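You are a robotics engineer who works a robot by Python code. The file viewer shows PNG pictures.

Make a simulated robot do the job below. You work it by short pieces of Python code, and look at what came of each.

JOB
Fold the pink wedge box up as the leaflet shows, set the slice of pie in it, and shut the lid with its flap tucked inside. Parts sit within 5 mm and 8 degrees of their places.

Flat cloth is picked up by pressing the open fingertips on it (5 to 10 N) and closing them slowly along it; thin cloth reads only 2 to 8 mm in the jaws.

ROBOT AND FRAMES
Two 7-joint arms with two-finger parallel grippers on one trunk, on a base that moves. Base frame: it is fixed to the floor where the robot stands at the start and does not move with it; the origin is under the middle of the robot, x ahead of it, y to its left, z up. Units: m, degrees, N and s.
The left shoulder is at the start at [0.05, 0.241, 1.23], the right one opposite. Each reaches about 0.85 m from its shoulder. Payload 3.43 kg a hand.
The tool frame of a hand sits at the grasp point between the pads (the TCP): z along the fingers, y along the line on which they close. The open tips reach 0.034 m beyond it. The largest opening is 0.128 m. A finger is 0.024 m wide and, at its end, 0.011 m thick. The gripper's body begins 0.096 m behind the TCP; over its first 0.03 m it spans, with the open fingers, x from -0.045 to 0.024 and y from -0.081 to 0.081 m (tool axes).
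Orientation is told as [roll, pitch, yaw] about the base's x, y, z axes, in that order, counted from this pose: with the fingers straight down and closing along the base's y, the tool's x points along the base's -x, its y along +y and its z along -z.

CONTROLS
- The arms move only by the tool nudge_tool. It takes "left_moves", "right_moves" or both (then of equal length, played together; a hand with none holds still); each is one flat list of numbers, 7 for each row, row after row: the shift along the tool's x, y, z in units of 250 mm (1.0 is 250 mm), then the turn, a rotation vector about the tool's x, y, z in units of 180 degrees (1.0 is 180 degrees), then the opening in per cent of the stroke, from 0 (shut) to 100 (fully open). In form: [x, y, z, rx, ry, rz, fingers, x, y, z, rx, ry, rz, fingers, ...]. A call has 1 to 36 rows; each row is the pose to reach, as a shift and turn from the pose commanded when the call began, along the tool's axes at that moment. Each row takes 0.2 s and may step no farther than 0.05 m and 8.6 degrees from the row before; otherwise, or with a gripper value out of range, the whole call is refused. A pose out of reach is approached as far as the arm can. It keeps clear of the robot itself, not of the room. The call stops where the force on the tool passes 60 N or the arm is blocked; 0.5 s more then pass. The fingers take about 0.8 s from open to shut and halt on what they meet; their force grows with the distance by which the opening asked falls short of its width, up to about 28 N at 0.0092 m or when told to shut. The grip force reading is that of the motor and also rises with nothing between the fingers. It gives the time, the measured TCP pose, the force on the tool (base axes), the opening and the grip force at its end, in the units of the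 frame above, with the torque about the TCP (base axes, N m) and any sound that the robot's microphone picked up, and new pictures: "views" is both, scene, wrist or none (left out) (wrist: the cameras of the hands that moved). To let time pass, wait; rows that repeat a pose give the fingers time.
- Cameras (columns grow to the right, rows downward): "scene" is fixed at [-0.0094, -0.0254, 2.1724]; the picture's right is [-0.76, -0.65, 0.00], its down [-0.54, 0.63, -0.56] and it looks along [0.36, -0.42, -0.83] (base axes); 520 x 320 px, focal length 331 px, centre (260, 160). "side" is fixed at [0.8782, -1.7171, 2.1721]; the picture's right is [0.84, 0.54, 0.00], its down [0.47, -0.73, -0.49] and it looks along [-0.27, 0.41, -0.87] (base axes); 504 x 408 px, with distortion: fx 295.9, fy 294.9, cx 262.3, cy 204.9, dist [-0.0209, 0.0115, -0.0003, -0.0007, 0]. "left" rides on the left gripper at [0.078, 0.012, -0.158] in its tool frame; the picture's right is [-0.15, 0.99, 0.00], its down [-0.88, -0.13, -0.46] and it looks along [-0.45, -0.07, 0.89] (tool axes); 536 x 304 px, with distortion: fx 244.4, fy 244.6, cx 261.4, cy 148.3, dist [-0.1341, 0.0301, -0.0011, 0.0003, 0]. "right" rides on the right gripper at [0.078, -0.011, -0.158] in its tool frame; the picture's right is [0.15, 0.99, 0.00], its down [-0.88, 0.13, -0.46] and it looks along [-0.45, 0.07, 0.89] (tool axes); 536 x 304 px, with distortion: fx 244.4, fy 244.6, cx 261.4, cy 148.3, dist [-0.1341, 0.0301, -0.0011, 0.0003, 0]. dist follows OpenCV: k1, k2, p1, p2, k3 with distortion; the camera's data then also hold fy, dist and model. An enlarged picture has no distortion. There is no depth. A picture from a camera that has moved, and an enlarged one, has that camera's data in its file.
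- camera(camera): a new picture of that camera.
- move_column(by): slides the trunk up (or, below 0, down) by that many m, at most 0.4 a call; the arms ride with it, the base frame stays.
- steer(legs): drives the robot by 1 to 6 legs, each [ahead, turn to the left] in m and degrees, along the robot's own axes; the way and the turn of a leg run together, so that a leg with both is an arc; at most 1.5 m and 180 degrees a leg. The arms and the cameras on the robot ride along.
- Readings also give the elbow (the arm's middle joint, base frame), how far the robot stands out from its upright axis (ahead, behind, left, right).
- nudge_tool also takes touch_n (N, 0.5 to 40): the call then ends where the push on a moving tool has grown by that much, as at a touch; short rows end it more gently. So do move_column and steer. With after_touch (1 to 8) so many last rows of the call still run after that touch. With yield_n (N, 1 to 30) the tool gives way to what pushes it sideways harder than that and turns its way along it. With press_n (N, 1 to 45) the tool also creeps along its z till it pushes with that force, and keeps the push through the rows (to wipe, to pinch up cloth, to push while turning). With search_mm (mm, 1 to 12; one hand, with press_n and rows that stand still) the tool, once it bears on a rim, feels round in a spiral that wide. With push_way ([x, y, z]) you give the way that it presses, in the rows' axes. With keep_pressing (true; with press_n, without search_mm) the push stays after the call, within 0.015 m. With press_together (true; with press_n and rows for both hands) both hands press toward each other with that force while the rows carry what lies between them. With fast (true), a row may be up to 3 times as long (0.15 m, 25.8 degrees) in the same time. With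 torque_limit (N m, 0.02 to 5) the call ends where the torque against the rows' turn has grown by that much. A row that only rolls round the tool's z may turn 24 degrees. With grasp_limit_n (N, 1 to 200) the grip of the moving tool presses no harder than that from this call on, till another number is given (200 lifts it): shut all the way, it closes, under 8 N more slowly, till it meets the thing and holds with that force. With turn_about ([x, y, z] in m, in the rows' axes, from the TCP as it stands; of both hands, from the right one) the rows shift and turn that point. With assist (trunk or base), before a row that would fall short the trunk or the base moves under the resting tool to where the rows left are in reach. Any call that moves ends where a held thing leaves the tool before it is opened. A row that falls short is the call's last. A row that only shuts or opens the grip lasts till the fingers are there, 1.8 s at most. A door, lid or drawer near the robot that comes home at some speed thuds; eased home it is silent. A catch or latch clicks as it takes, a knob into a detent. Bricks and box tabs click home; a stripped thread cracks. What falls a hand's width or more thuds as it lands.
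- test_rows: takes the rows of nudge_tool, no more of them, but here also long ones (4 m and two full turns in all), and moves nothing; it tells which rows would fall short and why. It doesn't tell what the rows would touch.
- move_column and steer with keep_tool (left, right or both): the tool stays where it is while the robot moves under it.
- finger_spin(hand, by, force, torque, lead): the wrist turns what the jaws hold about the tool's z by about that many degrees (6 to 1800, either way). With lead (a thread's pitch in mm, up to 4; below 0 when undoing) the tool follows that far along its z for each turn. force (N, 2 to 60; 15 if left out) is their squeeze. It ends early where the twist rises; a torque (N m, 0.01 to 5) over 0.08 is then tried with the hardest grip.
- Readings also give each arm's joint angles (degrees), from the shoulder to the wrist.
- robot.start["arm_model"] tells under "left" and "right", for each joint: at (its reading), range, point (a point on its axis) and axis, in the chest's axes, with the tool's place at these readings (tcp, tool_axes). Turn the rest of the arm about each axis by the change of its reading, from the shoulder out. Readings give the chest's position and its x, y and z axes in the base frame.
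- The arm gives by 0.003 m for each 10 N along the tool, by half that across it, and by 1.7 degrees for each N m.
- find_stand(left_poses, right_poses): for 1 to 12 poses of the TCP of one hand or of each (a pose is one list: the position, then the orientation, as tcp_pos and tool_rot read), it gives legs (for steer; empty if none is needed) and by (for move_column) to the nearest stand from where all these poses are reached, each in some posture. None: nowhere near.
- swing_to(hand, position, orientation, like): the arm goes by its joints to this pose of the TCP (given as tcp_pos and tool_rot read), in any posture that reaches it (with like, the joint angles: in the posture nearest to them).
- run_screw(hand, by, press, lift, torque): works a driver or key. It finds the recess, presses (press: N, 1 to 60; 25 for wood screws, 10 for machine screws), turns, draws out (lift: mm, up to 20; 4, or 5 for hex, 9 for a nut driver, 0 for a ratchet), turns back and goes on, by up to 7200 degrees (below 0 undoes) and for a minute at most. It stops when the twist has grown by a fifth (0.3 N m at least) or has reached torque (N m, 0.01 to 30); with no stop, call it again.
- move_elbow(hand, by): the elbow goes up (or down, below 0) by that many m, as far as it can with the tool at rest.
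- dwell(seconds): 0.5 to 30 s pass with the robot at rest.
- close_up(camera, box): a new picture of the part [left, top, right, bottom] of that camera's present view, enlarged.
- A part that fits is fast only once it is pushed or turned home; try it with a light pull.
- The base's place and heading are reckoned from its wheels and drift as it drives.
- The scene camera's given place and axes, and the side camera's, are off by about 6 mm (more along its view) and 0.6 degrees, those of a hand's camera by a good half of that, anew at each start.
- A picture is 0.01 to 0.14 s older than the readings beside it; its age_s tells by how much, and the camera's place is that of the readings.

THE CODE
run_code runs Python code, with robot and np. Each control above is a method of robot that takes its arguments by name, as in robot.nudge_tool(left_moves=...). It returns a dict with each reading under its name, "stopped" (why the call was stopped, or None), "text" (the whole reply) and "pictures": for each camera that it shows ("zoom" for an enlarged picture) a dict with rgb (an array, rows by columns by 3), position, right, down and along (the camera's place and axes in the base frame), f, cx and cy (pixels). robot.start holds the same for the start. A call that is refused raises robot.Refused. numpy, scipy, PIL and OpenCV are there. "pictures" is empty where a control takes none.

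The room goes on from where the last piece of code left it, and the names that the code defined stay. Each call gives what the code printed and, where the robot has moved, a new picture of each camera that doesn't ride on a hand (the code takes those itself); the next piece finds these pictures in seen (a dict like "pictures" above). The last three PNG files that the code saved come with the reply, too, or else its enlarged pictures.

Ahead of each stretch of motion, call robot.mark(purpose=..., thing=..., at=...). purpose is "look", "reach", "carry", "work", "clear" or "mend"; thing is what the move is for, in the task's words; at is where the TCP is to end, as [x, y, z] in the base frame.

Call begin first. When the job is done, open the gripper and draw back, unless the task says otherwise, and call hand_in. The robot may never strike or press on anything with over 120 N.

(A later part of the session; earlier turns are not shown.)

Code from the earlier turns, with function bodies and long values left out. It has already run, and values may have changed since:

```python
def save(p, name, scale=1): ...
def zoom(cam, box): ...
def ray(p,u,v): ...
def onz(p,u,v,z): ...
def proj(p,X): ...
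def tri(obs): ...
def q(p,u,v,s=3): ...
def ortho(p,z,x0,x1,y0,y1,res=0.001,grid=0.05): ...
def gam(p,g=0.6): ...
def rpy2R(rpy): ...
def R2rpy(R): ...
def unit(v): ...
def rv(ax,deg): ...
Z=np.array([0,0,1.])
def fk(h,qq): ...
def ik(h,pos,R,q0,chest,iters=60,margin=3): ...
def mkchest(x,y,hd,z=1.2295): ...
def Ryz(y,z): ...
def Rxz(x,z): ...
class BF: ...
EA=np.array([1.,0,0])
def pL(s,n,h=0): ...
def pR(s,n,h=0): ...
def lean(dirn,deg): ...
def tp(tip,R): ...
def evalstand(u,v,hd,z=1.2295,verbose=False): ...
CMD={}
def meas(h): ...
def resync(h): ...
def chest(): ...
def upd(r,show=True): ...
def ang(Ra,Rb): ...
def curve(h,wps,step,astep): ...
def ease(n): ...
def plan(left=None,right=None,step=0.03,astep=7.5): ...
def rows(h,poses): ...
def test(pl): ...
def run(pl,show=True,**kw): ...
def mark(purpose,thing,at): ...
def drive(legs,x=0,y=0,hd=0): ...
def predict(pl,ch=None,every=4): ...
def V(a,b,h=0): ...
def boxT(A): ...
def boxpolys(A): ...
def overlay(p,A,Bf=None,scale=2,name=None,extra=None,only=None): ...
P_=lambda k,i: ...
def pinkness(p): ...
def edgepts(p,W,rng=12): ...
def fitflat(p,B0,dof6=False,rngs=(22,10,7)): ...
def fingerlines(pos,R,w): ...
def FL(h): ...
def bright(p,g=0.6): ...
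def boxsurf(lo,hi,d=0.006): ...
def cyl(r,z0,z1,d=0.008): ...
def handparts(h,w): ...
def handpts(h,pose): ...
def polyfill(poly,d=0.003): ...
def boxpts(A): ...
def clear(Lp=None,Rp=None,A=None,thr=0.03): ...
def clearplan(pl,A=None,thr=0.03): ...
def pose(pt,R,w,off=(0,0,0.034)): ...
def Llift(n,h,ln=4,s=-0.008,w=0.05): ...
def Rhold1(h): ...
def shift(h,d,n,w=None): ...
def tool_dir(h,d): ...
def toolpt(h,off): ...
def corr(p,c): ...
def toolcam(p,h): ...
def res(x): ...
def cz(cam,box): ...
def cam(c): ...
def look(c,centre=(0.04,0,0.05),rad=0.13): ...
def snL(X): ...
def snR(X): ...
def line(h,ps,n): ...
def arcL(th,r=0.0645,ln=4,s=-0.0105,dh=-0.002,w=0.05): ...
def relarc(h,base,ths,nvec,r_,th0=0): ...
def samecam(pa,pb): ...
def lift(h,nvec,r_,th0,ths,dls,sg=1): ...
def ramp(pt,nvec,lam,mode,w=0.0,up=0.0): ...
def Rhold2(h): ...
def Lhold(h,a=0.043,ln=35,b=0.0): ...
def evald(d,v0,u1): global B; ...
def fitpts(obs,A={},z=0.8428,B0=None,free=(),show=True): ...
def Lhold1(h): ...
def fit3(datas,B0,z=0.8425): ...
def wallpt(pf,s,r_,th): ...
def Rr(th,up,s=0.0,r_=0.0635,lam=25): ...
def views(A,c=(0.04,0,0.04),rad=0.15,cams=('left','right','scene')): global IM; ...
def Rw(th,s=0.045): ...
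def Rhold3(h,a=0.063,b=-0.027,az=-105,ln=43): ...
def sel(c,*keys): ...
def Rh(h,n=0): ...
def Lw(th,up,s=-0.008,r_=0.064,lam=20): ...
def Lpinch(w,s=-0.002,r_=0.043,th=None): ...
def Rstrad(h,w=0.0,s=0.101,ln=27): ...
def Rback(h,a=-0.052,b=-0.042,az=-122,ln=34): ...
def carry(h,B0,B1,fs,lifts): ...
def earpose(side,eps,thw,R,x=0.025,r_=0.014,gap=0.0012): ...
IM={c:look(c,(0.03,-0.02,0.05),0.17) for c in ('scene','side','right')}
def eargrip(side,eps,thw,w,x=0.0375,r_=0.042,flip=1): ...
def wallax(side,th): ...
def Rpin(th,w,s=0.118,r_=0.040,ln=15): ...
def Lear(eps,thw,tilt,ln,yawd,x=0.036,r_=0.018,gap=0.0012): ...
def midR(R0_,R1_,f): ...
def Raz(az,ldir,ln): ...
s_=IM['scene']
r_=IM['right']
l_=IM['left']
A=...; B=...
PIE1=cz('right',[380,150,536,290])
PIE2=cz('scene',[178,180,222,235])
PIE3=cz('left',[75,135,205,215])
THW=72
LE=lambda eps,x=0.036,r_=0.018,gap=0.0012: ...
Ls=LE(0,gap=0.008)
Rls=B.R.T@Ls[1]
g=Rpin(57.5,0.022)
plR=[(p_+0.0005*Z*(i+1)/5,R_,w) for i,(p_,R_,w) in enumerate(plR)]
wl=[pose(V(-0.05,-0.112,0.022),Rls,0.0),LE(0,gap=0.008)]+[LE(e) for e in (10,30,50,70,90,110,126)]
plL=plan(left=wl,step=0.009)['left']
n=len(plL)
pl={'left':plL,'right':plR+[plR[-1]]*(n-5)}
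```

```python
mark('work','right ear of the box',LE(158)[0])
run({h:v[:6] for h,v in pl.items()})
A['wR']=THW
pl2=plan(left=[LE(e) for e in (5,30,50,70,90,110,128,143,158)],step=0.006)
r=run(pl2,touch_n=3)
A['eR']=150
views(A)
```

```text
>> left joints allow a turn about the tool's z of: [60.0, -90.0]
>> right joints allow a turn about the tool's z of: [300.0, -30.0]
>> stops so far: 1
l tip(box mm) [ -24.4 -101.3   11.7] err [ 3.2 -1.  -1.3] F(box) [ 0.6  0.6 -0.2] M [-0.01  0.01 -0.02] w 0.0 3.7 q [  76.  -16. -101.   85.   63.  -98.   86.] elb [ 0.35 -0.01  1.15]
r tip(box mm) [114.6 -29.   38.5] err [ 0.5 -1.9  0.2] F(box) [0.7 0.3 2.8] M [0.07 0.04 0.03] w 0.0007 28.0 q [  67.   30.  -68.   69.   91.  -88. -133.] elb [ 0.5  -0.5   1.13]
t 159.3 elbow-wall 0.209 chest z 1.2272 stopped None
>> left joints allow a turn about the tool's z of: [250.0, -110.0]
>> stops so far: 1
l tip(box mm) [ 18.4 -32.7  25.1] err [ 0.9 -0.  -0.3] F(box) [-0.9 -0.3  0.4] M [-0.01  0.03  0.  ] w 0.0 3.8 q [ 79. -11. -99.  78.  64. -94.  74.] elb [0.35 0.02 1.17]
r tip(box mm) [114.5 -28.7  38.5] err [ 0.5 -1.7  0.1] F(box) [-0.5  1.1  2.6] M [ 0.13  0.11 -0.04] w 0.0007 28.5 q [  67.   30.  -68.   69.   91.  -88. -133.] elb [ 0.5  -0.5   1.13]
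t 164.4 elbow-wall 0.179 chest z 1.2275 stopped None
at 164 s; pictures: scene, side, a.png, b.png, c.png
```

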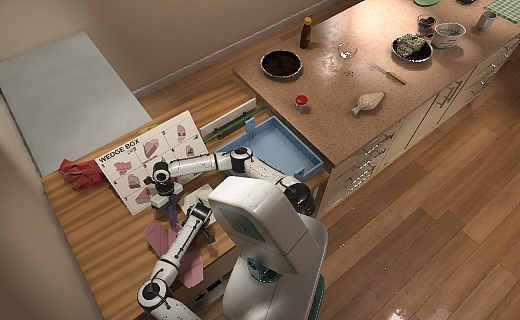

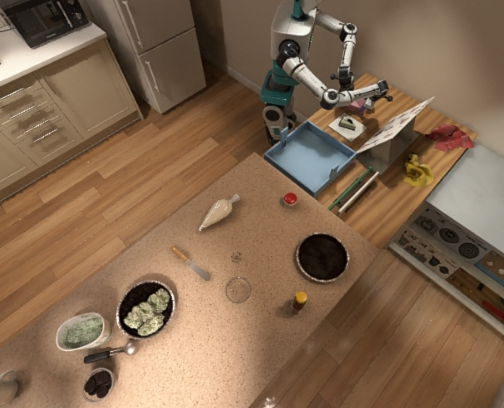

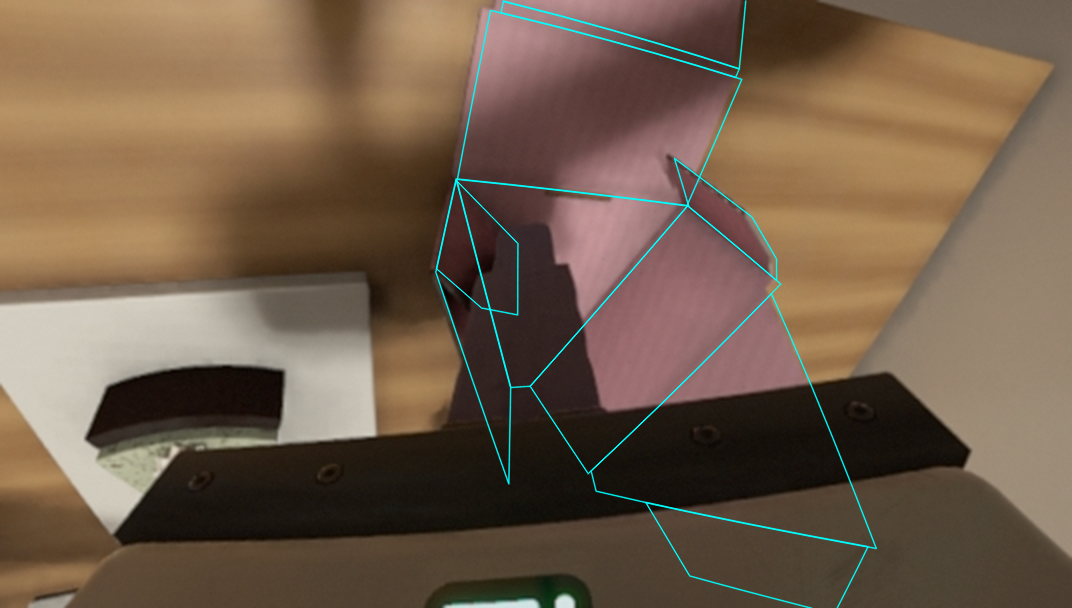

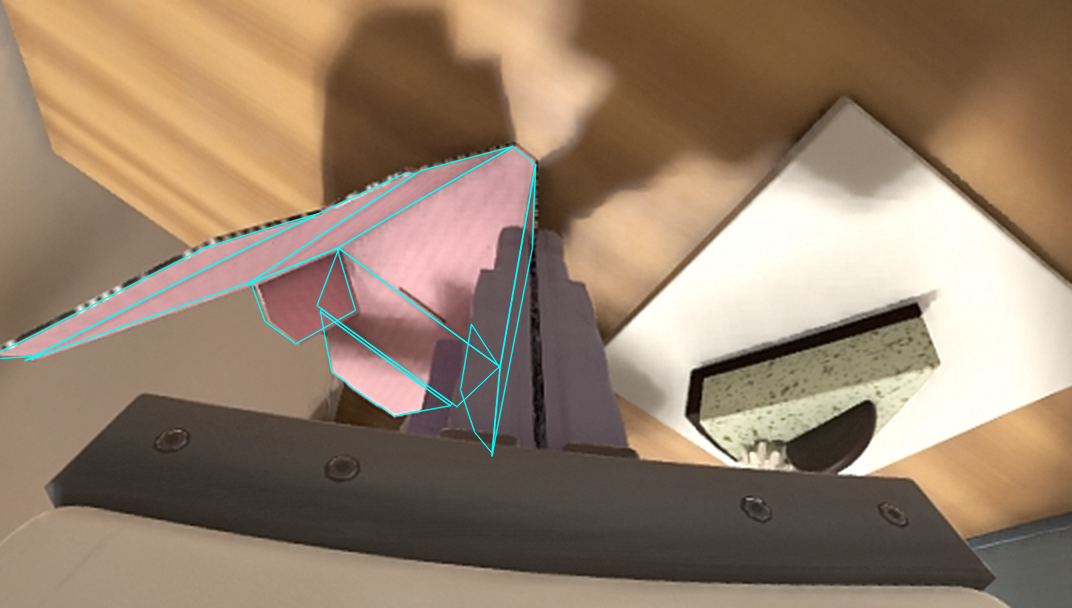

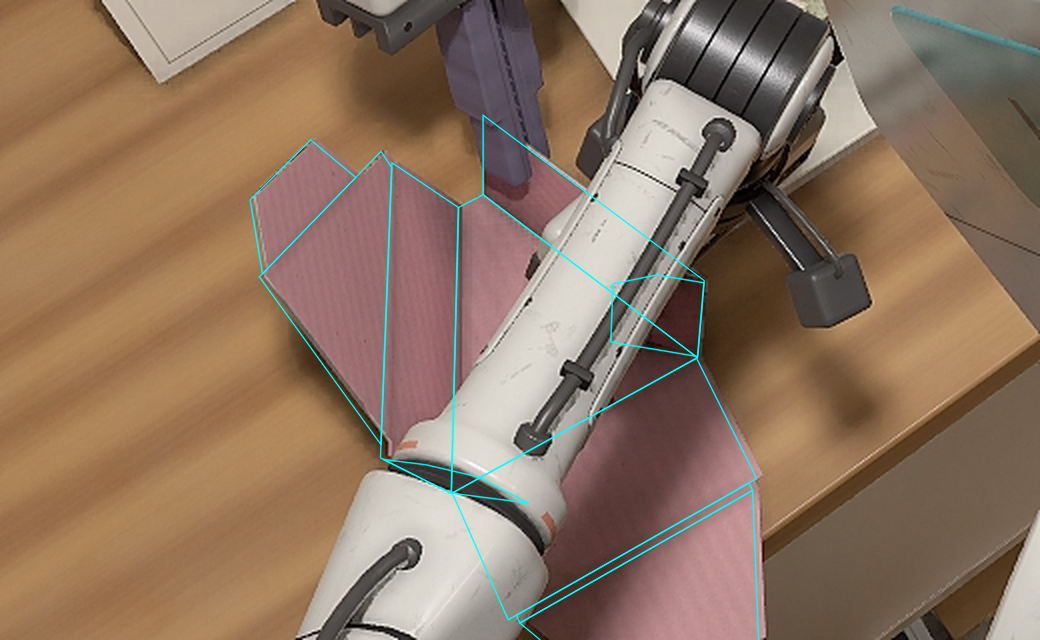

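```python
from scipy.optimize import brentq, fsolve
KC=0.035/62/0.14
def chain(be,t1,t2,L,out=0.0):
    d=lambda x: np.array([-np.cos(np.radians(x)),np.sin(np.radians(x))])
    p1=0.0665*d(be); p2=p1+0.004*d(be+t1); ps=be+t1+t2
    return p1,p2,p2+L*d(ps)-out*d(ps+90)
def natural(be,L):
    M0=KC*0.124*min(be,62)+0.005*np.cos(np.radians(be))*min(1,be/5)+0.004*np.clip((be-30)/60,0,1)
    def f(x):
        t1,t2,F=x; r=np.radians
        return [F*L/(KC*0.116)-t2,F*(L+0.004*np.cos(r(t2)))/(KC*0.116)-t1,(F*(L+0.004*np.cos(r(t2))+0.0665*np.cos(r(t1+t2)))-M0)*1000]
    return fsolve(f,[be*0.3,be*0.3,0.2])
for be in (5,15,22,30,45,62,75,90): print(be,natural(be,0.0647).round(2),natural(be,0.037).round(2))
WB=0.036; BL=-0.011
def Lf(a,h,ln,w=WB,b=None): return pose(V(a,BL if b is None else b,h),Ryz(-EA,lean(-EA,ln)),w,(0,-(w/2+0.0095),0.034))
Rf=B.R.T@Lf(0,0,42)[1]
wl=[LE(138,x=0.040),LE(112,x=0.050,r_=0.022),pose(V(-0.035,-0.008,0.036),midR(Rls,Rf,0.25),0.004),pose(V(-0.10,-0.01,0.036),midR(Rls,Rf,0.65),0.03),
    Lf(-0.147,0.014,40),Lf(-0.141,-0.008,42),Lf(-0.1205,-0.021,42)]
plE=plan(left=wl,step=0.016); print(len(plE['left']))
A['eR']=95
for i,ps in enumerate(plE['left']): print(i,np.round(1000*B.inv(ps[0]+0.034*ps[1][:,2])),round(ps[2],3),clear(ps,CMD['right'],A,0.012))
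predict(plE,every=5); test(plE)
```

```text
5 [8.28 7.81 0.06] [6.18 5.58 0.07]
15 [14.17 13.37  0.1 ] [10.43  9.42  0.12]
22 [18.78 17.73  0.13] [13.57 12.28  0.16]
30 [25.26 23.91  0.17] [17.52 15.87  0.2 ]
code88:12: RuntimeWarning: The iteration is not making good progress, as measured by the 
 improvement from the last ten iterations.
  return fsolve(f,[be*0.3,be*0.3,0.2])
45 [38.05 36.17  0.27] [33.93 31.05  0.39]
62 [37.18 35.19  0.28] [33.   29.94  0.41]
75 [37.2  35.22  0.28] [33.01 29.95  0.41]
code88:12: RuntimeWarning: The iteration is not making good progress, as measured by the 
 improvement from the last five Jacobian evaluations.
  return fsolve(f,[be*0.3,be*0.3,0.2])
90 [37.24 35.26  0.28] [33.01 29.96  0.41]
20
0 [ 13. -30.  27.] 0.0 {'Lf+-eR': 1, 'Lf--eR': 0, 'Rf+-wR': 1, 'Rf--wR': 1}
1 [  3. -26.  30.] 0.0 {'Lf+-eR': 0, 'Lf--eR': 0, 'Rf+-wR': 1, 'Rf--wR': 1}
2 [-12. -22.  37.] 0.0 {'Lf+-eR': 10, 'Lf--eR': 1, 'Rf+-wR': 1, 'Rf--wR': 1}
3 [-21. -18.  37.] 0.001 {'Lf--eR': 6, 'Rf+-wR': 1, 'Rf--wR': 1}
4 [-27. -12.  36.] 0.002 {'Rf+-wR': 1, 'Rf--wR': 1}
5 [-35.  -8.  36.] 0.004 {'Rf+-wR': 1, 'Rf--wR': 1}
6 [-46.  -7.  36.] 0.008 {'Rf+-wR': 1, 'Rf--wR': 1}
7 [-61.  -7.  36.] 0.015 {'Rf+-wR': 1, 'Rf--wR': 1}
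8 [-77.  -8.  36.] 0.022 {'Rf+-wR': 1, 'Rf--wR': 1}
9 [-92. -10.  36.] 0.028 {'Rf+-wR': 1, 'Rf--wR': 1}
10 [-106.  -10.   36.] 0.031 {'Rf+-wR': 1, 'Rf--wR': 1}
11 [-122.  -10.   32.] 0.032 {'Rf+-wR': 1, 'Rf--wR': 1}
12 [-139.  -11.   25.] 0.034 {'Lf+-table': 11, 'Rf+-wR': 1, 'Rf--wR': 1}
13 [-154.  -11.   17.] 0.035 {'Lf+-table': 2, 'Rf+-wR': 1, 'Rf--wR': 1}
14 [-164.  -11.    7.] 0.036 {'Lf+-table': -9, 'Rf+-wR': 1, 'Rf--wR': 1}
15 [-168.  -11.   -3.] 0.036 {'Lf+-table': -20, 'Lf--table': 10, 'Rf+-wR': 1, 'Rf--wR': 1}
16 [-165.  -11.  -18.] 0.036 {'Lf+-table': -36, 'Lf--table': -5, 'Lf--in': 8, 'Rf+-wR': 1, 'Rf--wR': 1}
17 [-158.  -11.  -31.] 0.036 {'Lf+-table': -48, 'Lf--table': -17, 'Lf--in': 9, 'Rf+-wR': 1, 'Rf--wR': 1}
18 [-147.  -11.  -37.] 0.036 {'Lf+-table': -55, 'Lf--table': -23, 'Lf--in': 5, 'Rf+-wR': 1, 'Rf--wR': 1}
19 [-141.  -11.  -39.] 0.036 {'Lf+-table': -57, 'Lf--table': -25, 'Lf--in': 2, 'Rf+-wR': 1, 'Rf--wR': 1}
left 4 [ 78.   4. -96. 100.  61. -92.  91.] [0.331 0.099 1.163] wall 0.105 err 0.0000
left 9 [ 67.  28. -92. 129.  42. -84. 125.] [0.249 0.2   1.117] wall 0.023 err 0.0000
left 13 [ 52.  42. -97. 141.  17. -76. 146.] [0.161 0.239 1.077] wall 0.003 err 0.0107
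left 14 [ 48.  45. -99. 141.   8. -72. 151.] [0.137 0.244 1.069] wall 0.004 err 0.0140
left 15 [  43.   48. -100.  141.   -0.  -70.  156.] [0.115 0.246 1.062] wall 0.005 err 0.0093
left 19 [  41.   45. -100.  133.   -5.  -64.  158.] [0.119 0.236 1.049] wall 0.015 err 0.0001
left hand would fall short: row 15, 16, 17, 18 (row 15: the arm would meet the robot's body; short by 0.01 m and 3.0 degrees; another posture of the arm reaches the last pose; with assist the robot looks for a place from which the rows are in reach) 20 rows
at 164 s; pictures: scene, side
```

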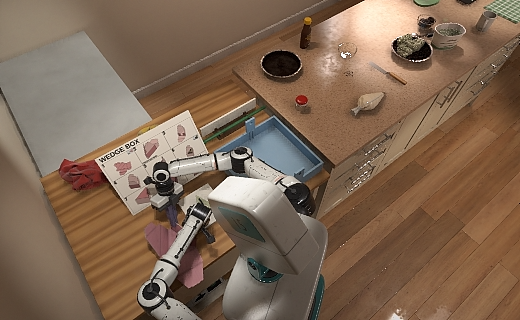

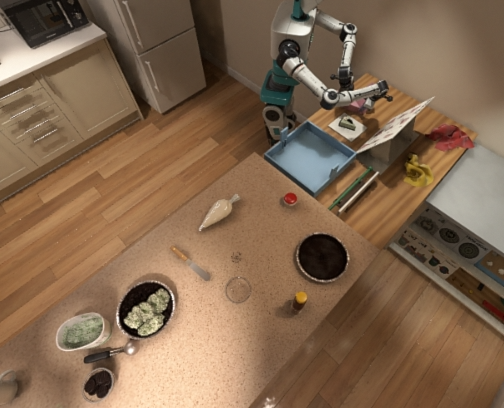

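```python
def Lend(be,t1,t2,ln,up=0.028,gap=0.0):
    e=chain(be,t1,t2,0.0647,0.0014)[2]; l=np.radians(ln); P=e+up*np.array([np.sin(l),-np.cos(l)])-(gap+0.002)*np.array([np.cos(l),np.sin(l)])
    return Lf(P[0],P[1],ln)
def Ltip(be,t1,t2,ln,L=0.039):
    P=chain(be,t1,t2,L,0.0014)[2]; return Lf(P[0],P[1],ln)
Rf=B.R.T@Lf(0,0,22)[1]
wl=[LE(138,x=0.040),LE(112,x=0.050,r_=0.022),pose(V(-0.035,-0.008,0.036),midR(Rls,Rf,0.25),0.004),pose(V(-0.10,-0.01,0.03),midR(Rls,Rf,0.7),0.03),
    Lf(-0.143,0.010,22),Lf(-0.139,-0.010,29),Lend(0,0,0,35,gap=0.003)]
plE=plan(left=wl,step=0.016); print(len(plE['left']))
for i,ps in enumerate(plE['left']): 
    if i>9: print(i,np.round(1000*B.inv(ps[0]+0.034*ps[1][:,2])),round(ps[2],3),{k:v for k,v in clear(ps,None,A,0.02).items() if not k.endswith('-table')})
predict(plE,every=3); test(plE)
lift=[Lend(2,4,4,35,gap=0.001),Lend(5,8,8,34),Lend(15,14,13,31),Lend(22,19,18,28),Ltip(33,19,17,26),Ltip(45,29,27,22),Ltip(62,33,30,18),Ltip(78,34,31,14),Ltip(90,37,33,10)]
sv=CMD['left']; CMD['left']=plE['left'][-1]; plU=plan(left=lift,step=0.018); CMD['left']=sv
allp={'left':plE['left']+plU['left']}; test(allp); predict(allp,every=3)
for ps in lift: print(np.round(1000*B.inv(ps[0]+ps[1]@V(0,-WB/2-0.0095,0.034))))
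```

```text
20
10 [-105.  -10.   29.] 0.031 {}
11 [-122.  -10.   26.] 0.032 {}
12 [-140.  -10.   21.] 0.034 {}
13 [-156.  -11.   14.] 0.035 {}
14 [-166.  -11.    7.] 0.036 {'Lf--in': 17}
15 [-168.  -11.   -2.] 0.036 {'Lf--in': 11}
16 [-165.  -11.  -17.] 0.036 {'Lf--in': 5}
17 [-159.  -11.  -31.] 0.036 {'Lf--in': 8}
18 [-151.  -11.  -39.] 0.036 {'Lf--in': 6}
19 [-146.  -11.  -43.] 0.036 {'Lf--in': 5}
left 2 [ 80.  -5. -98.  89.  64. -96.  79.] [0.347 0.049 1.174] wall 0.151 err 0.0000
left 5 [ 77.   6. -94. 100.  63. -94.  96.] [0.328 0.104 1.158] wall 0.101 err 0.0000
left 8 [ 72.  17. -91. 114.  58. -91. 118.] [0.294 0.155 1.134] wall 0.058 err 0.0000
left 11 [ 66.  27. -90. 128.  50. -89. 136.] [0.25  0.195 1.109] wall 0.028 err 0.0000
left 14 [ 57.  36. -92. 138.  38. -86. 149.] [0.197 0.225 1.086] wall 0.010 err 0.0000
left 17 [ 48.  42. -98. 137.  15. -74. 154.] [0.15  0.234 1.063] wall 0.010 err 0.0000
left 19 [ 46.  42. -99. 133.   8. -69. 155.] [0.143 0.232 1.055] wall 0.014 err 0.0000
every row is in reach 20 rows
every row is in reach 36 rows
left 2 [ 80.  -5. -98.  89.  64. -96.  79.] [0.347 0.049 1.174] wall 0.151 err 0.0000
left 5 [ 77.   6. -94. 100.  63. -94.  96.] [0.328 0.104 1.158] wall 0.101 err 0.0000
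left 8 [ 72.  17. -91. 114.  58. -91. 118.] [0.294 0.155 1.134] wall 0.058 err 0.0000
left 11 [ 66.  27. -90. 128.  50. -89. 136.] [0.25  0.195 1.109] wall 0.028 err 0.0000
left 14 [ 57.  36. -92. 138.  38. -86. 149.] [0.197 0.225 1.086] wall 0.010 err 0.0000
left 17 [ 48.  42. -98. 137.  15. -74. 154.] [0.15  0.234 1.063] wall 0.010 err 0.0000
left 20 [ 46.  42. -99. 134.   9. -70. 155.] [0.144 0.233 1.057] wall 0.013 err 0.0001
left 23 [ 53.  39. -94. 138.  22. -78. 153.] [0.175 0.23  1.074] wall 0.009 err 0.0000
left 26 [ 61.  32. -86. 135.  41. -85. 151.] [0.221 0.214 1.098] wall 0.015 err 0.0000
left 29 [ 68.  24. -81. 124.  54. -89. 147.] [0.263 0.188 1.12 ] wall 0.032 err 0.0000
left 32 [ 72.  15. -79. 107.  63. -91. 140.] [0.298 0.15  1.137] wall 0.062 err 0.0000
left 35 [ 74.   8. -79.  92.  67. -92. 133.] [0.32  0.115 1.145] wall 0.092 err 0.0000
[-121.  -11.  -12.]
[-117.  -11.    4.]
[-104.  -11.   36.]
[-88. -11.  57.]
[-74. -11.  75.]
[-42. -11.  89.]
[-10. -11.  95.]
[ 18. -11.  93.]
[ 39. -11.  84.]
at 164 s; pictures: scene, side
```

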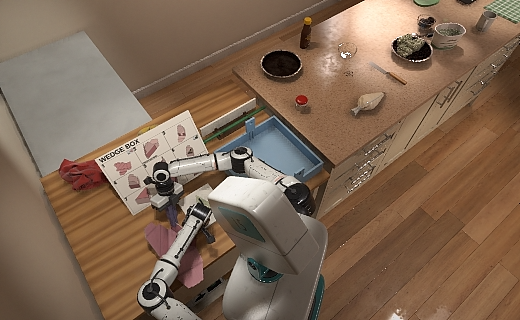

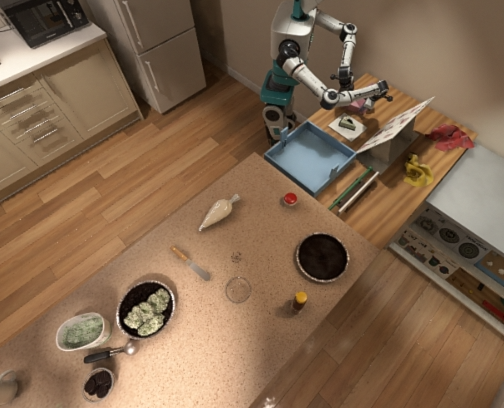

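```python
plE1=plan(left=wl[:4]+[Lf(-0.143,0.012,20)],step=0.02)
plE1={'left':plE1['left']}
predict(plE1,every=4)
plE1=plan(left=wl[:3]+[pose(V(-0.125,-0.01,0.027),midR(Rls,Rf,0.85),WB)],step=0.018)
mark('reach','back wall of the box',Lend(0,0,0,35)[0])
run(plE1)
views(A)
```

```text
left 3 [ 79.  -0. -96.  94.  64. -95.  87.] [0.339 0.077 1.167] wall 0.126 err 0.0000
left 7 [ 73.  15. -91. 111.  59. -92. 114.] [0.301 0.147 1.139] wall 0.065 err 0.0000
left 11 [ 64.  29. -90. 130.  48. -89. 140.] [0.239 0.202 1.102] wall 0.024 err 0.0000
left 14 [ 56.  37. -91. 137.  38. -86. 151.] [0.193 0.225 1.083] wall 0.010 err 0.0000
>> left joints allow a turn about the tool's z of: [360.0, -70.0]
>> stops so far: 1
l tip(box mm) [-124.7  -10.7   28. ] err [ 0.2 -0.9  1. ] F(box) [ 1.1  0.1 -0.6] M [0.03 0.02 0.02] w 0.0368 0.1 q [ 64.  29. -89. 130.  48. -88. 140.] elb [0.24 0.2  1.11]
r tip(box mm) [114.4 -29.   38.4] err [ 0.3 -1.8  0.1] F(box) [-0.7 -0.   2.5] M [0.09 0.06 0.03] w 0.0007 28.5 q [  67.   30.  -68.   69.   91.  -88. -134.] elb [ 0.5  -0.5   1.13]
t 167.8 elbow-wall 0.022 chest z 1.2278 stopped None
at 168 s; pictures: scene, side, a.png, b.png, c.png
```

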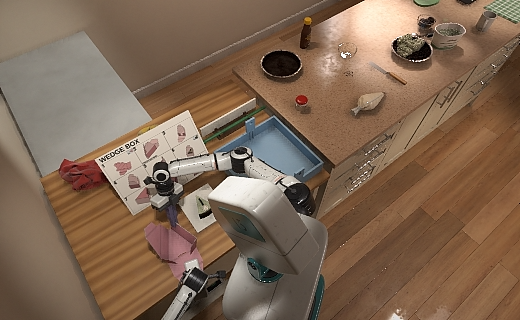

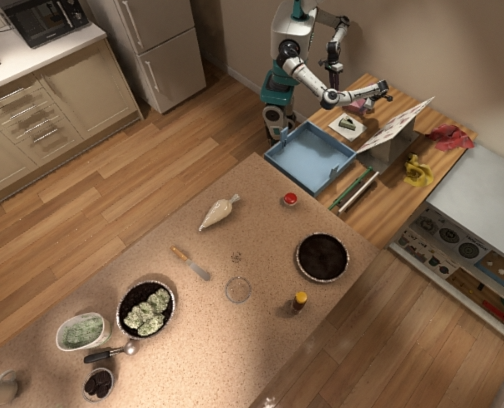

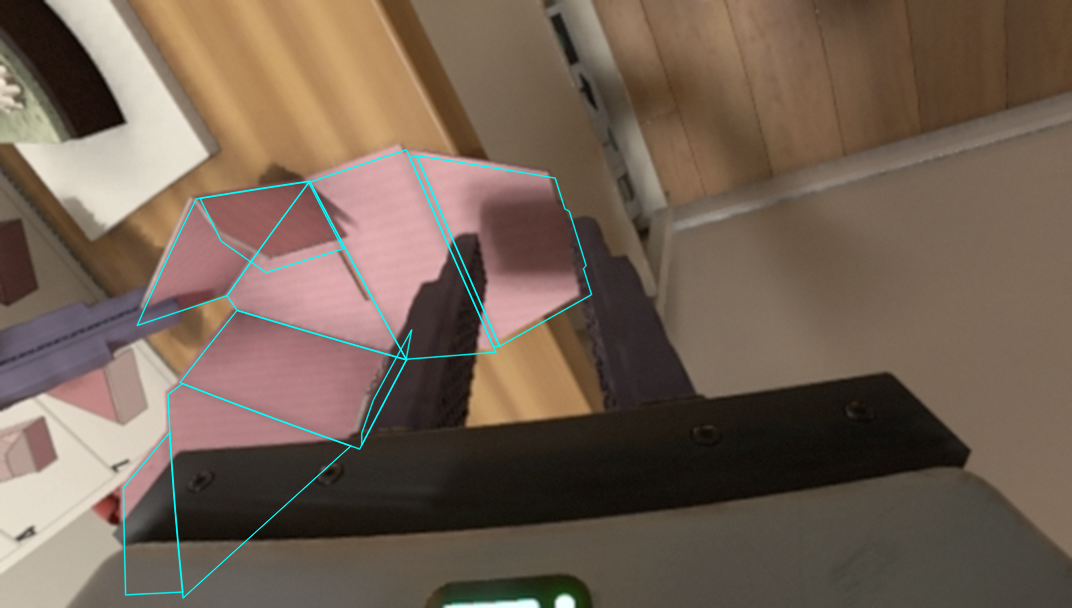

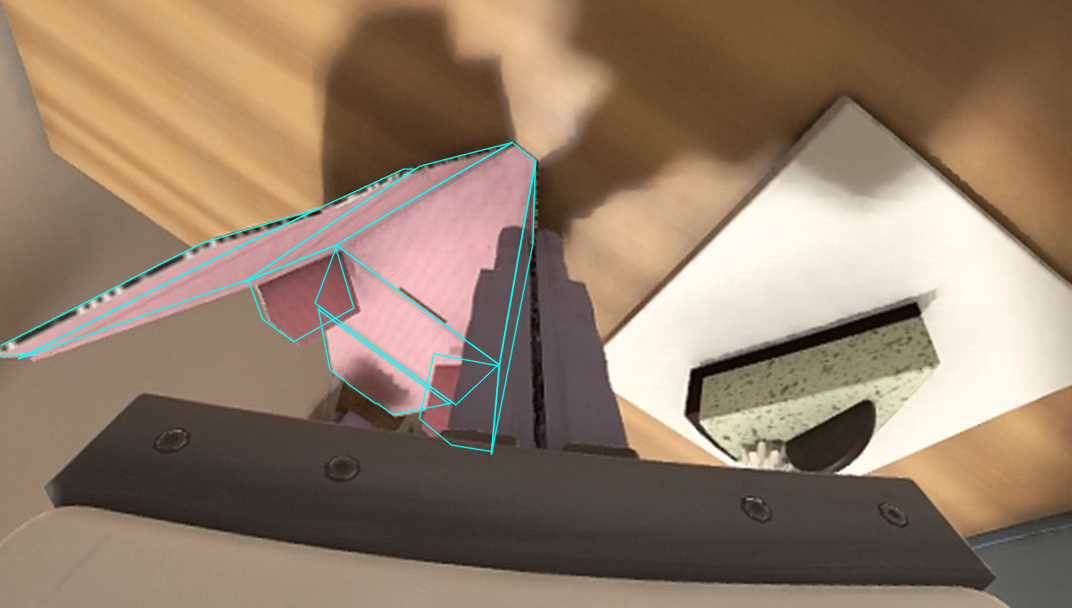

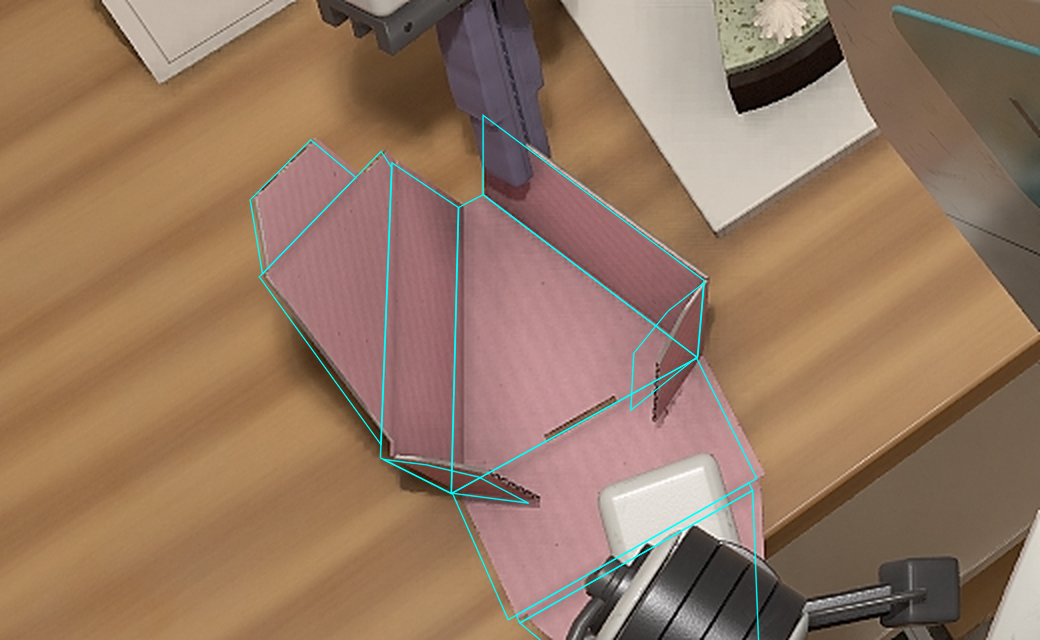

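```python
s_=IM['scene']; r_=IM['right']; l_=IM['left']
Bn,An=fitpts([(s_,(764,474),2,'back',P_('back',2)),(s_,(657,421),2,'eR',P_('eR',1)),(s_,(658,364),2,'eR',P_('eR',2)),(s_,(314,142),2,'flap',P_('flap',2)),(s_,(256,199),2,'flap',P_('flap',3)),(s_,(538,503),2,'eL',P_('eL',4)),
  (l_,(400,144),2,'back',P_('back',2)),(l_,(547,173),2,'in',P_('in',6)),(l_,(347,237),2,'eR',P_('eR',1)),(l_,(271,258),2,'eR',P_('eR',2)),
  (r_,(513,146),2,'base',P_('base',3)),(r_,(358,311),2,'eL',P_('eL',4)),(r_,(437,366),2,'eR',P_('eR',1))],A,z=0.8425,free=('wL','eR','eL'))
B_R=B   # frame in which the right hand's pinch is defined
plR=[Rpin(THW+(59-THW)*s,0.0) for s in ease(6)]; plR=[(p_+0.0005*Z,R_,w) for p_,R_,w in plR]
B,A=Bn,An
plL=plan(left=[Lf(-0.143,0.010,22),Lf(-0.139,-0.010,29),Lend(0,0,0,35,gap=0.002)],step=0.014)['left']
pl={'left':plL,'right':plR+[plR[-1]]*(len(plL)-6)}
predict({'left':plL},every=3); clearplan({'left':plL},A,0.012)
run(pl); A['wR']=59
views(A,c=(-0.03,0,0.03))
```

```text
O [ 0.5144 -0.1398  0.8425] u,v 0.5321 -0.0317 yaw -17.38 {'wL': np.float64(75.5), 'eR': np.float64(80.5), 'eL': np.float64(72.3)} res mm [-1.  -0.2 -2.2 -1.  -1.  -1.   0.2 -1.2  0.   0.2 -1.9 -1.   1.4 -0.4  2.9 -2.3  1.3 -2.3 -0.4 -1.6 -0.2 -1.4 -0.8 -0.4  0.2  0.4]
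left 2 [ 59.  34. -91. 137.  41. -88. 148.] [0.212 0.217 1.091] wall 0.015 err 0.0000
left 5 [ 53.  38. -95. 138.  27. -82. 154.] [0.177 0.227 1.071] wall 0.012 err 0.0000
left 8 [ 46.  41. -99. 134.   9. -72. 156.] [0.148 0.229 1.054] wall 0.016 err 0.0000
left 9 [  46.   41. -100.  133.    7.  -71.  156.] [0.147 0.228 1.052] wall 0.017 err 0.0000
{'Rf+-wR': (0, 0), 'Rf--wR': (0, 0), 'Lf+-table': (-57, 9), 'Lf--table': (-30, 9), 'Lf--in': (4, 9)}
>> left joints allow a turn about the tool's z of: [360.0, -80.0]
>> right joints allow a turn about the tool's z of: [320.0, -20.0]
>> stops so far: 1
l tip(box mm) [-145.5  -10.7  -42.6] err [-0.3  0.2 -0. ] F(box) [ 0.  -0.1 -0.4] M [ 0.01 -0.02  0.02] w 0.0368 0.1 q [ 43.  41. -97. 133.   8. -72. 154.] elb [0.14 0.22 1.04]
r tip(box mm) [117.6 -33.6  36. ] err [1.  0.2 1.7] F(box) [ 1.1 -0.5  3.3] M [0.02 0.08 0.03] w 0.0007 27.4 q [  60.   37.  -62.   71.   98.  -82. -144.] elb [ 0.48 -0.55  1.11]
t 170.2 elbow-wall 0.022 chest z 1.2277 stopped None
at 170 s; pictures: scene, side, a.png, b.png, c.png
```

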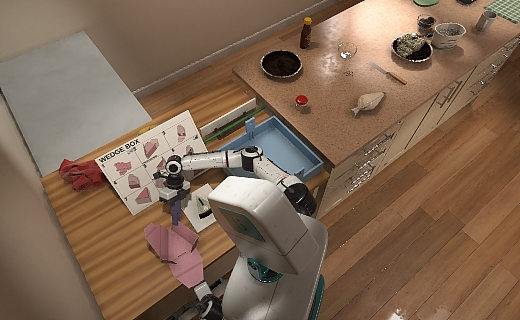

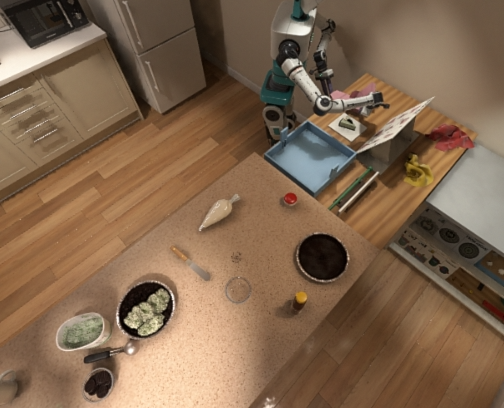

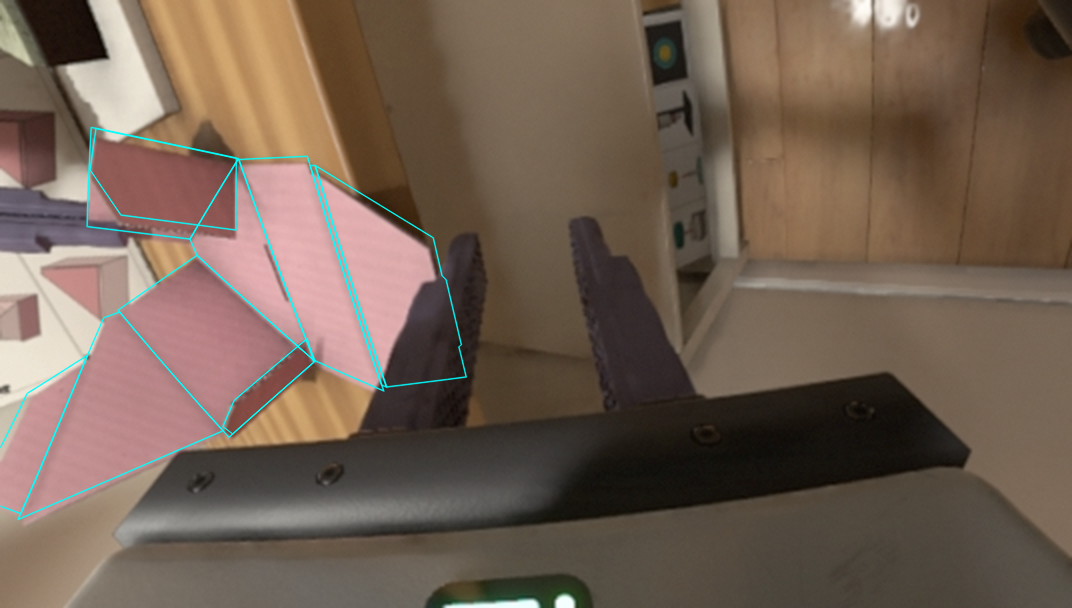

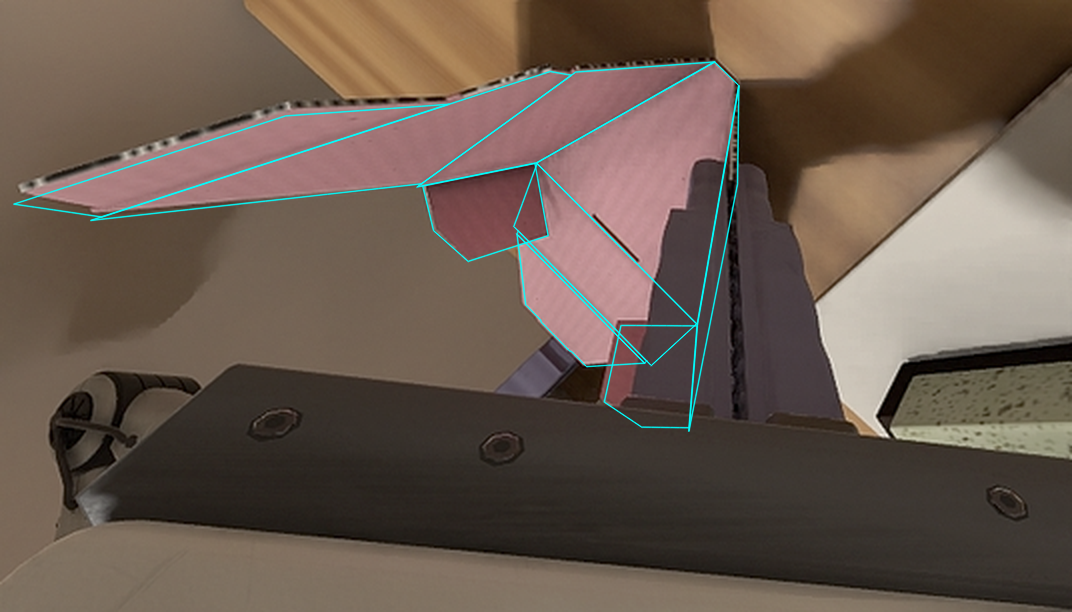

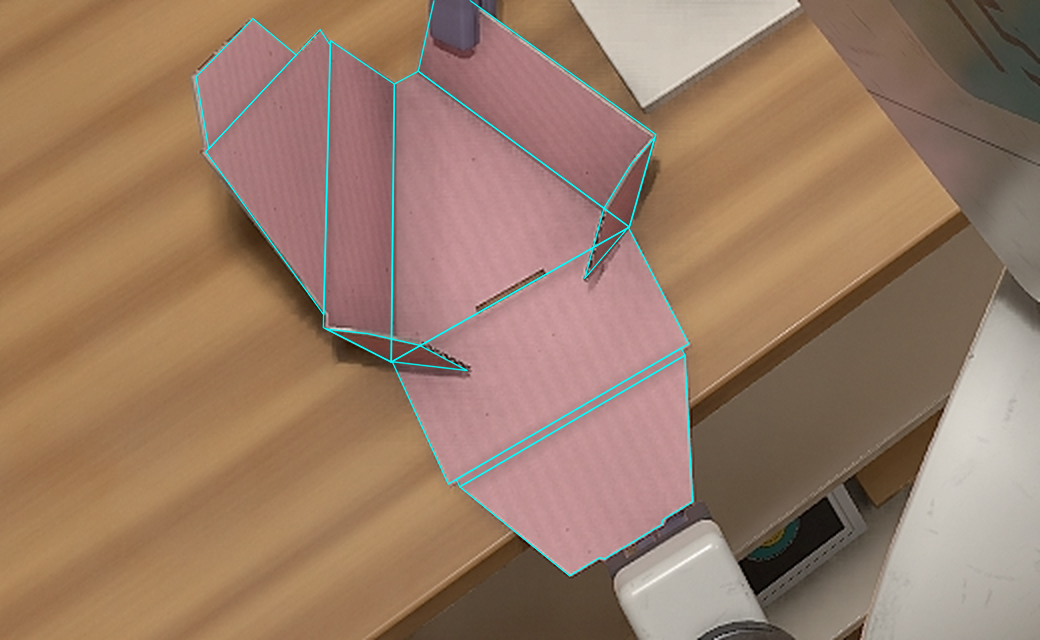

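```python
lift=[Lend(2,4,4,35,gap=0.002),Lend(5,8,8,34,gap=0.0015),Lend(15,14,13,32,gap=0.001),Lend(22,19,18,29),Ltip(33,19,17,26),Ltip(45,29,27,22),Ltip(58,32,29,19)]
pl=plan(left=lift,step=0.011); print(len(pl['left']))
mark('work','back wall of the box',lift[-1][0])
run(pl,touch_n=5)
A.update(back=58,top=32,**{'in':29},eL=95,eR=90)
views(A,c=(0.0,0,0.05))
```

```text
19
>> left joints allow a turn about the tool's z of: [330.0, -50.0]
>> stops so far: 1
l tip(box mm) [-41.4 -12.5  86.8] err [ 1.7 -2.   0.6] F(box) [-1.3 -0.4  1.1] M [-0.04  0.03  0.01] w 0.0365 0.0 q [ 67.  18. -76. 116.  57. -93. 143.] elb [0.28 0.16 1.11]
r tip(box mm) [117.8 -33.5  35.9] err [1.2 0.1 1.5] F(box) [1.3 0.6 2.8] M [ 0.1   0.07 -0.04] w 0.0007 28.2 q [  60.   37.  -62.   71.   98.  -82. -144.] elb [ 0.49 -0.54  1.1 ]
t 178.2 elbow-wall 0.057 chest z 1.2274 stopped None
at 178 s; pictures: scene, side, a.png, b.png, c.png
```

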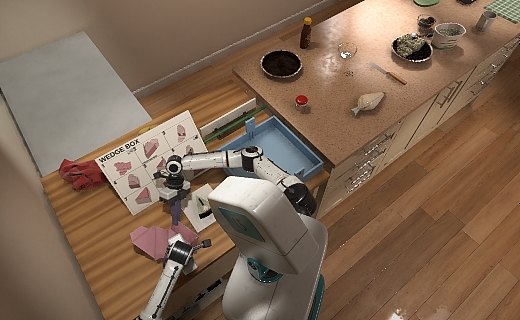

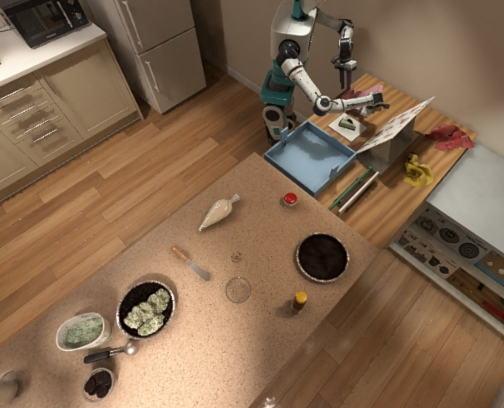

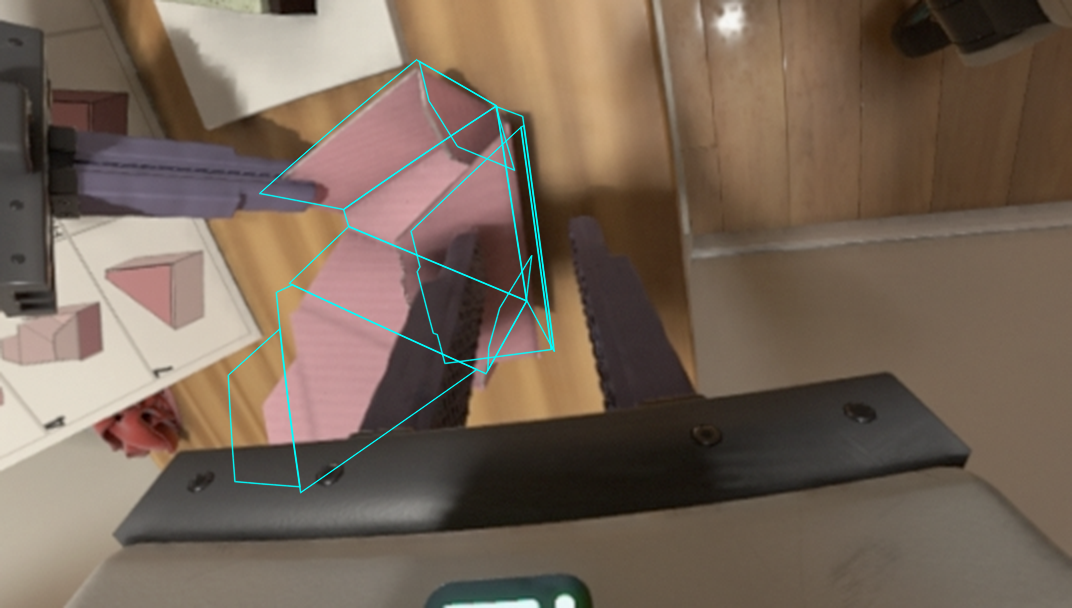

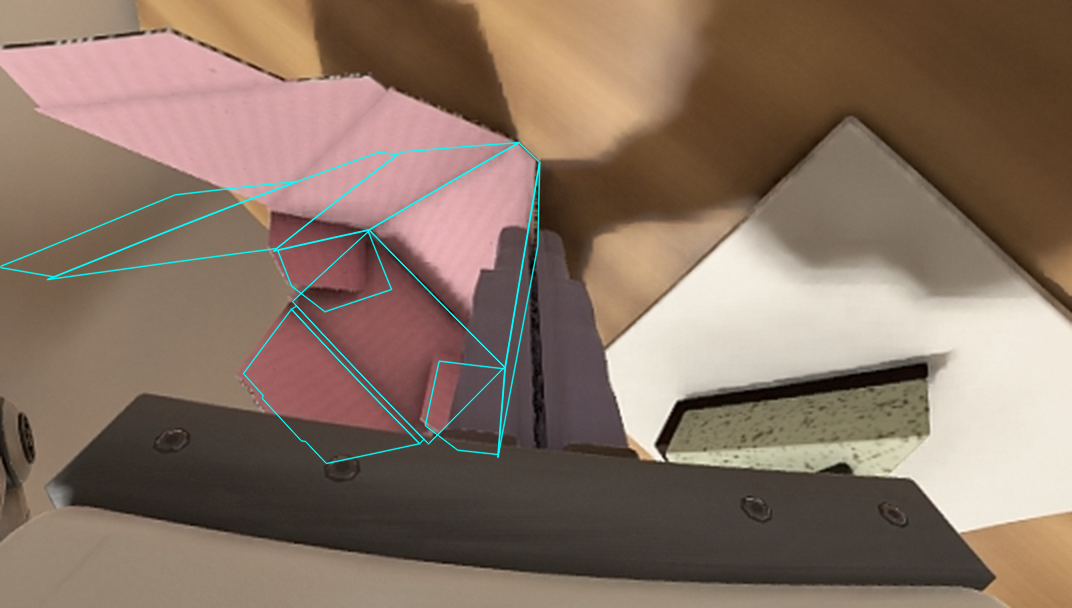

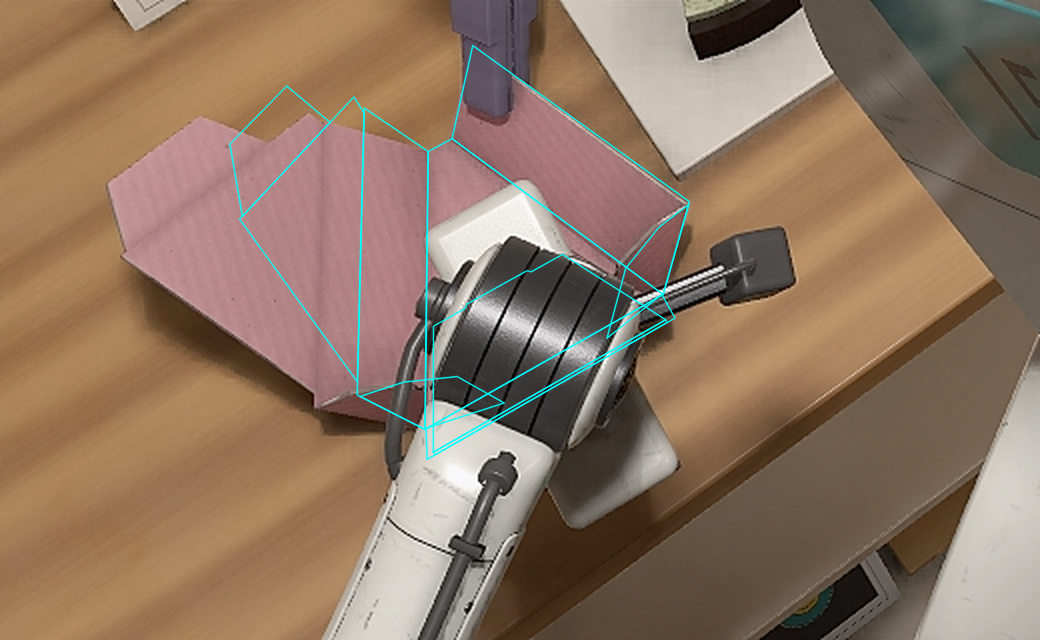

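```python
s_=IM['scene']; r_=IM['right']; l_=IM['left']
_,A=fitpts([(s_,(200,116),2,'flap',P_('flap',2)),(s_,(108,184),2,'flap',P_('flap',3)),(s_,(315,406),2,'wL',P_('wL',3)),
  (r_,(170,34),2,'flap',P_('flap',2)),(r_,(362,287),2,'eL',P_('eL',4)),(r_,(240,377),2,'in',P_('in',1)),(r_,(293,302),2,'back',P_('back',1)),(r_,(428,440),2,'back',P_('back',2)),(r_,(434,361),2,'eR',P_('eR',1)),
  (l_,(401,236),2,'in',P_('in',6)),(l_,(505,124),2,'back',P_('back',2)),(l_,(538,357),2,'back',P_('back',1))],A,z=0.8425,B0=B,free=('wL','eR','eL','back','in'))
views(A,c=(0.0,0,0.05),rad=0.09)
```

```text
O [ 0.5144 -0.1398  0.8425] u,v 0.5321 -0.0317 yaw -17.38 {'wL': np.float64(53.6), 'eR': np.float64(89.5), 'eL': np.float64(82.9), 'back': np.float64(63.7), 'in': np.float64(19.7)} res mm [-0.6  0.7  0.4  1.5 -0.5  1.1 -5.1 -0.4  0.5  3.7 -3.5 -0.  -2.8 -1.9 -0.4  2.9  3.   0.  -1.8 -0.2  1.6 -3.5  2.5 -2.1]
at 178 s; pictures: a.png, b.png, c.png
```

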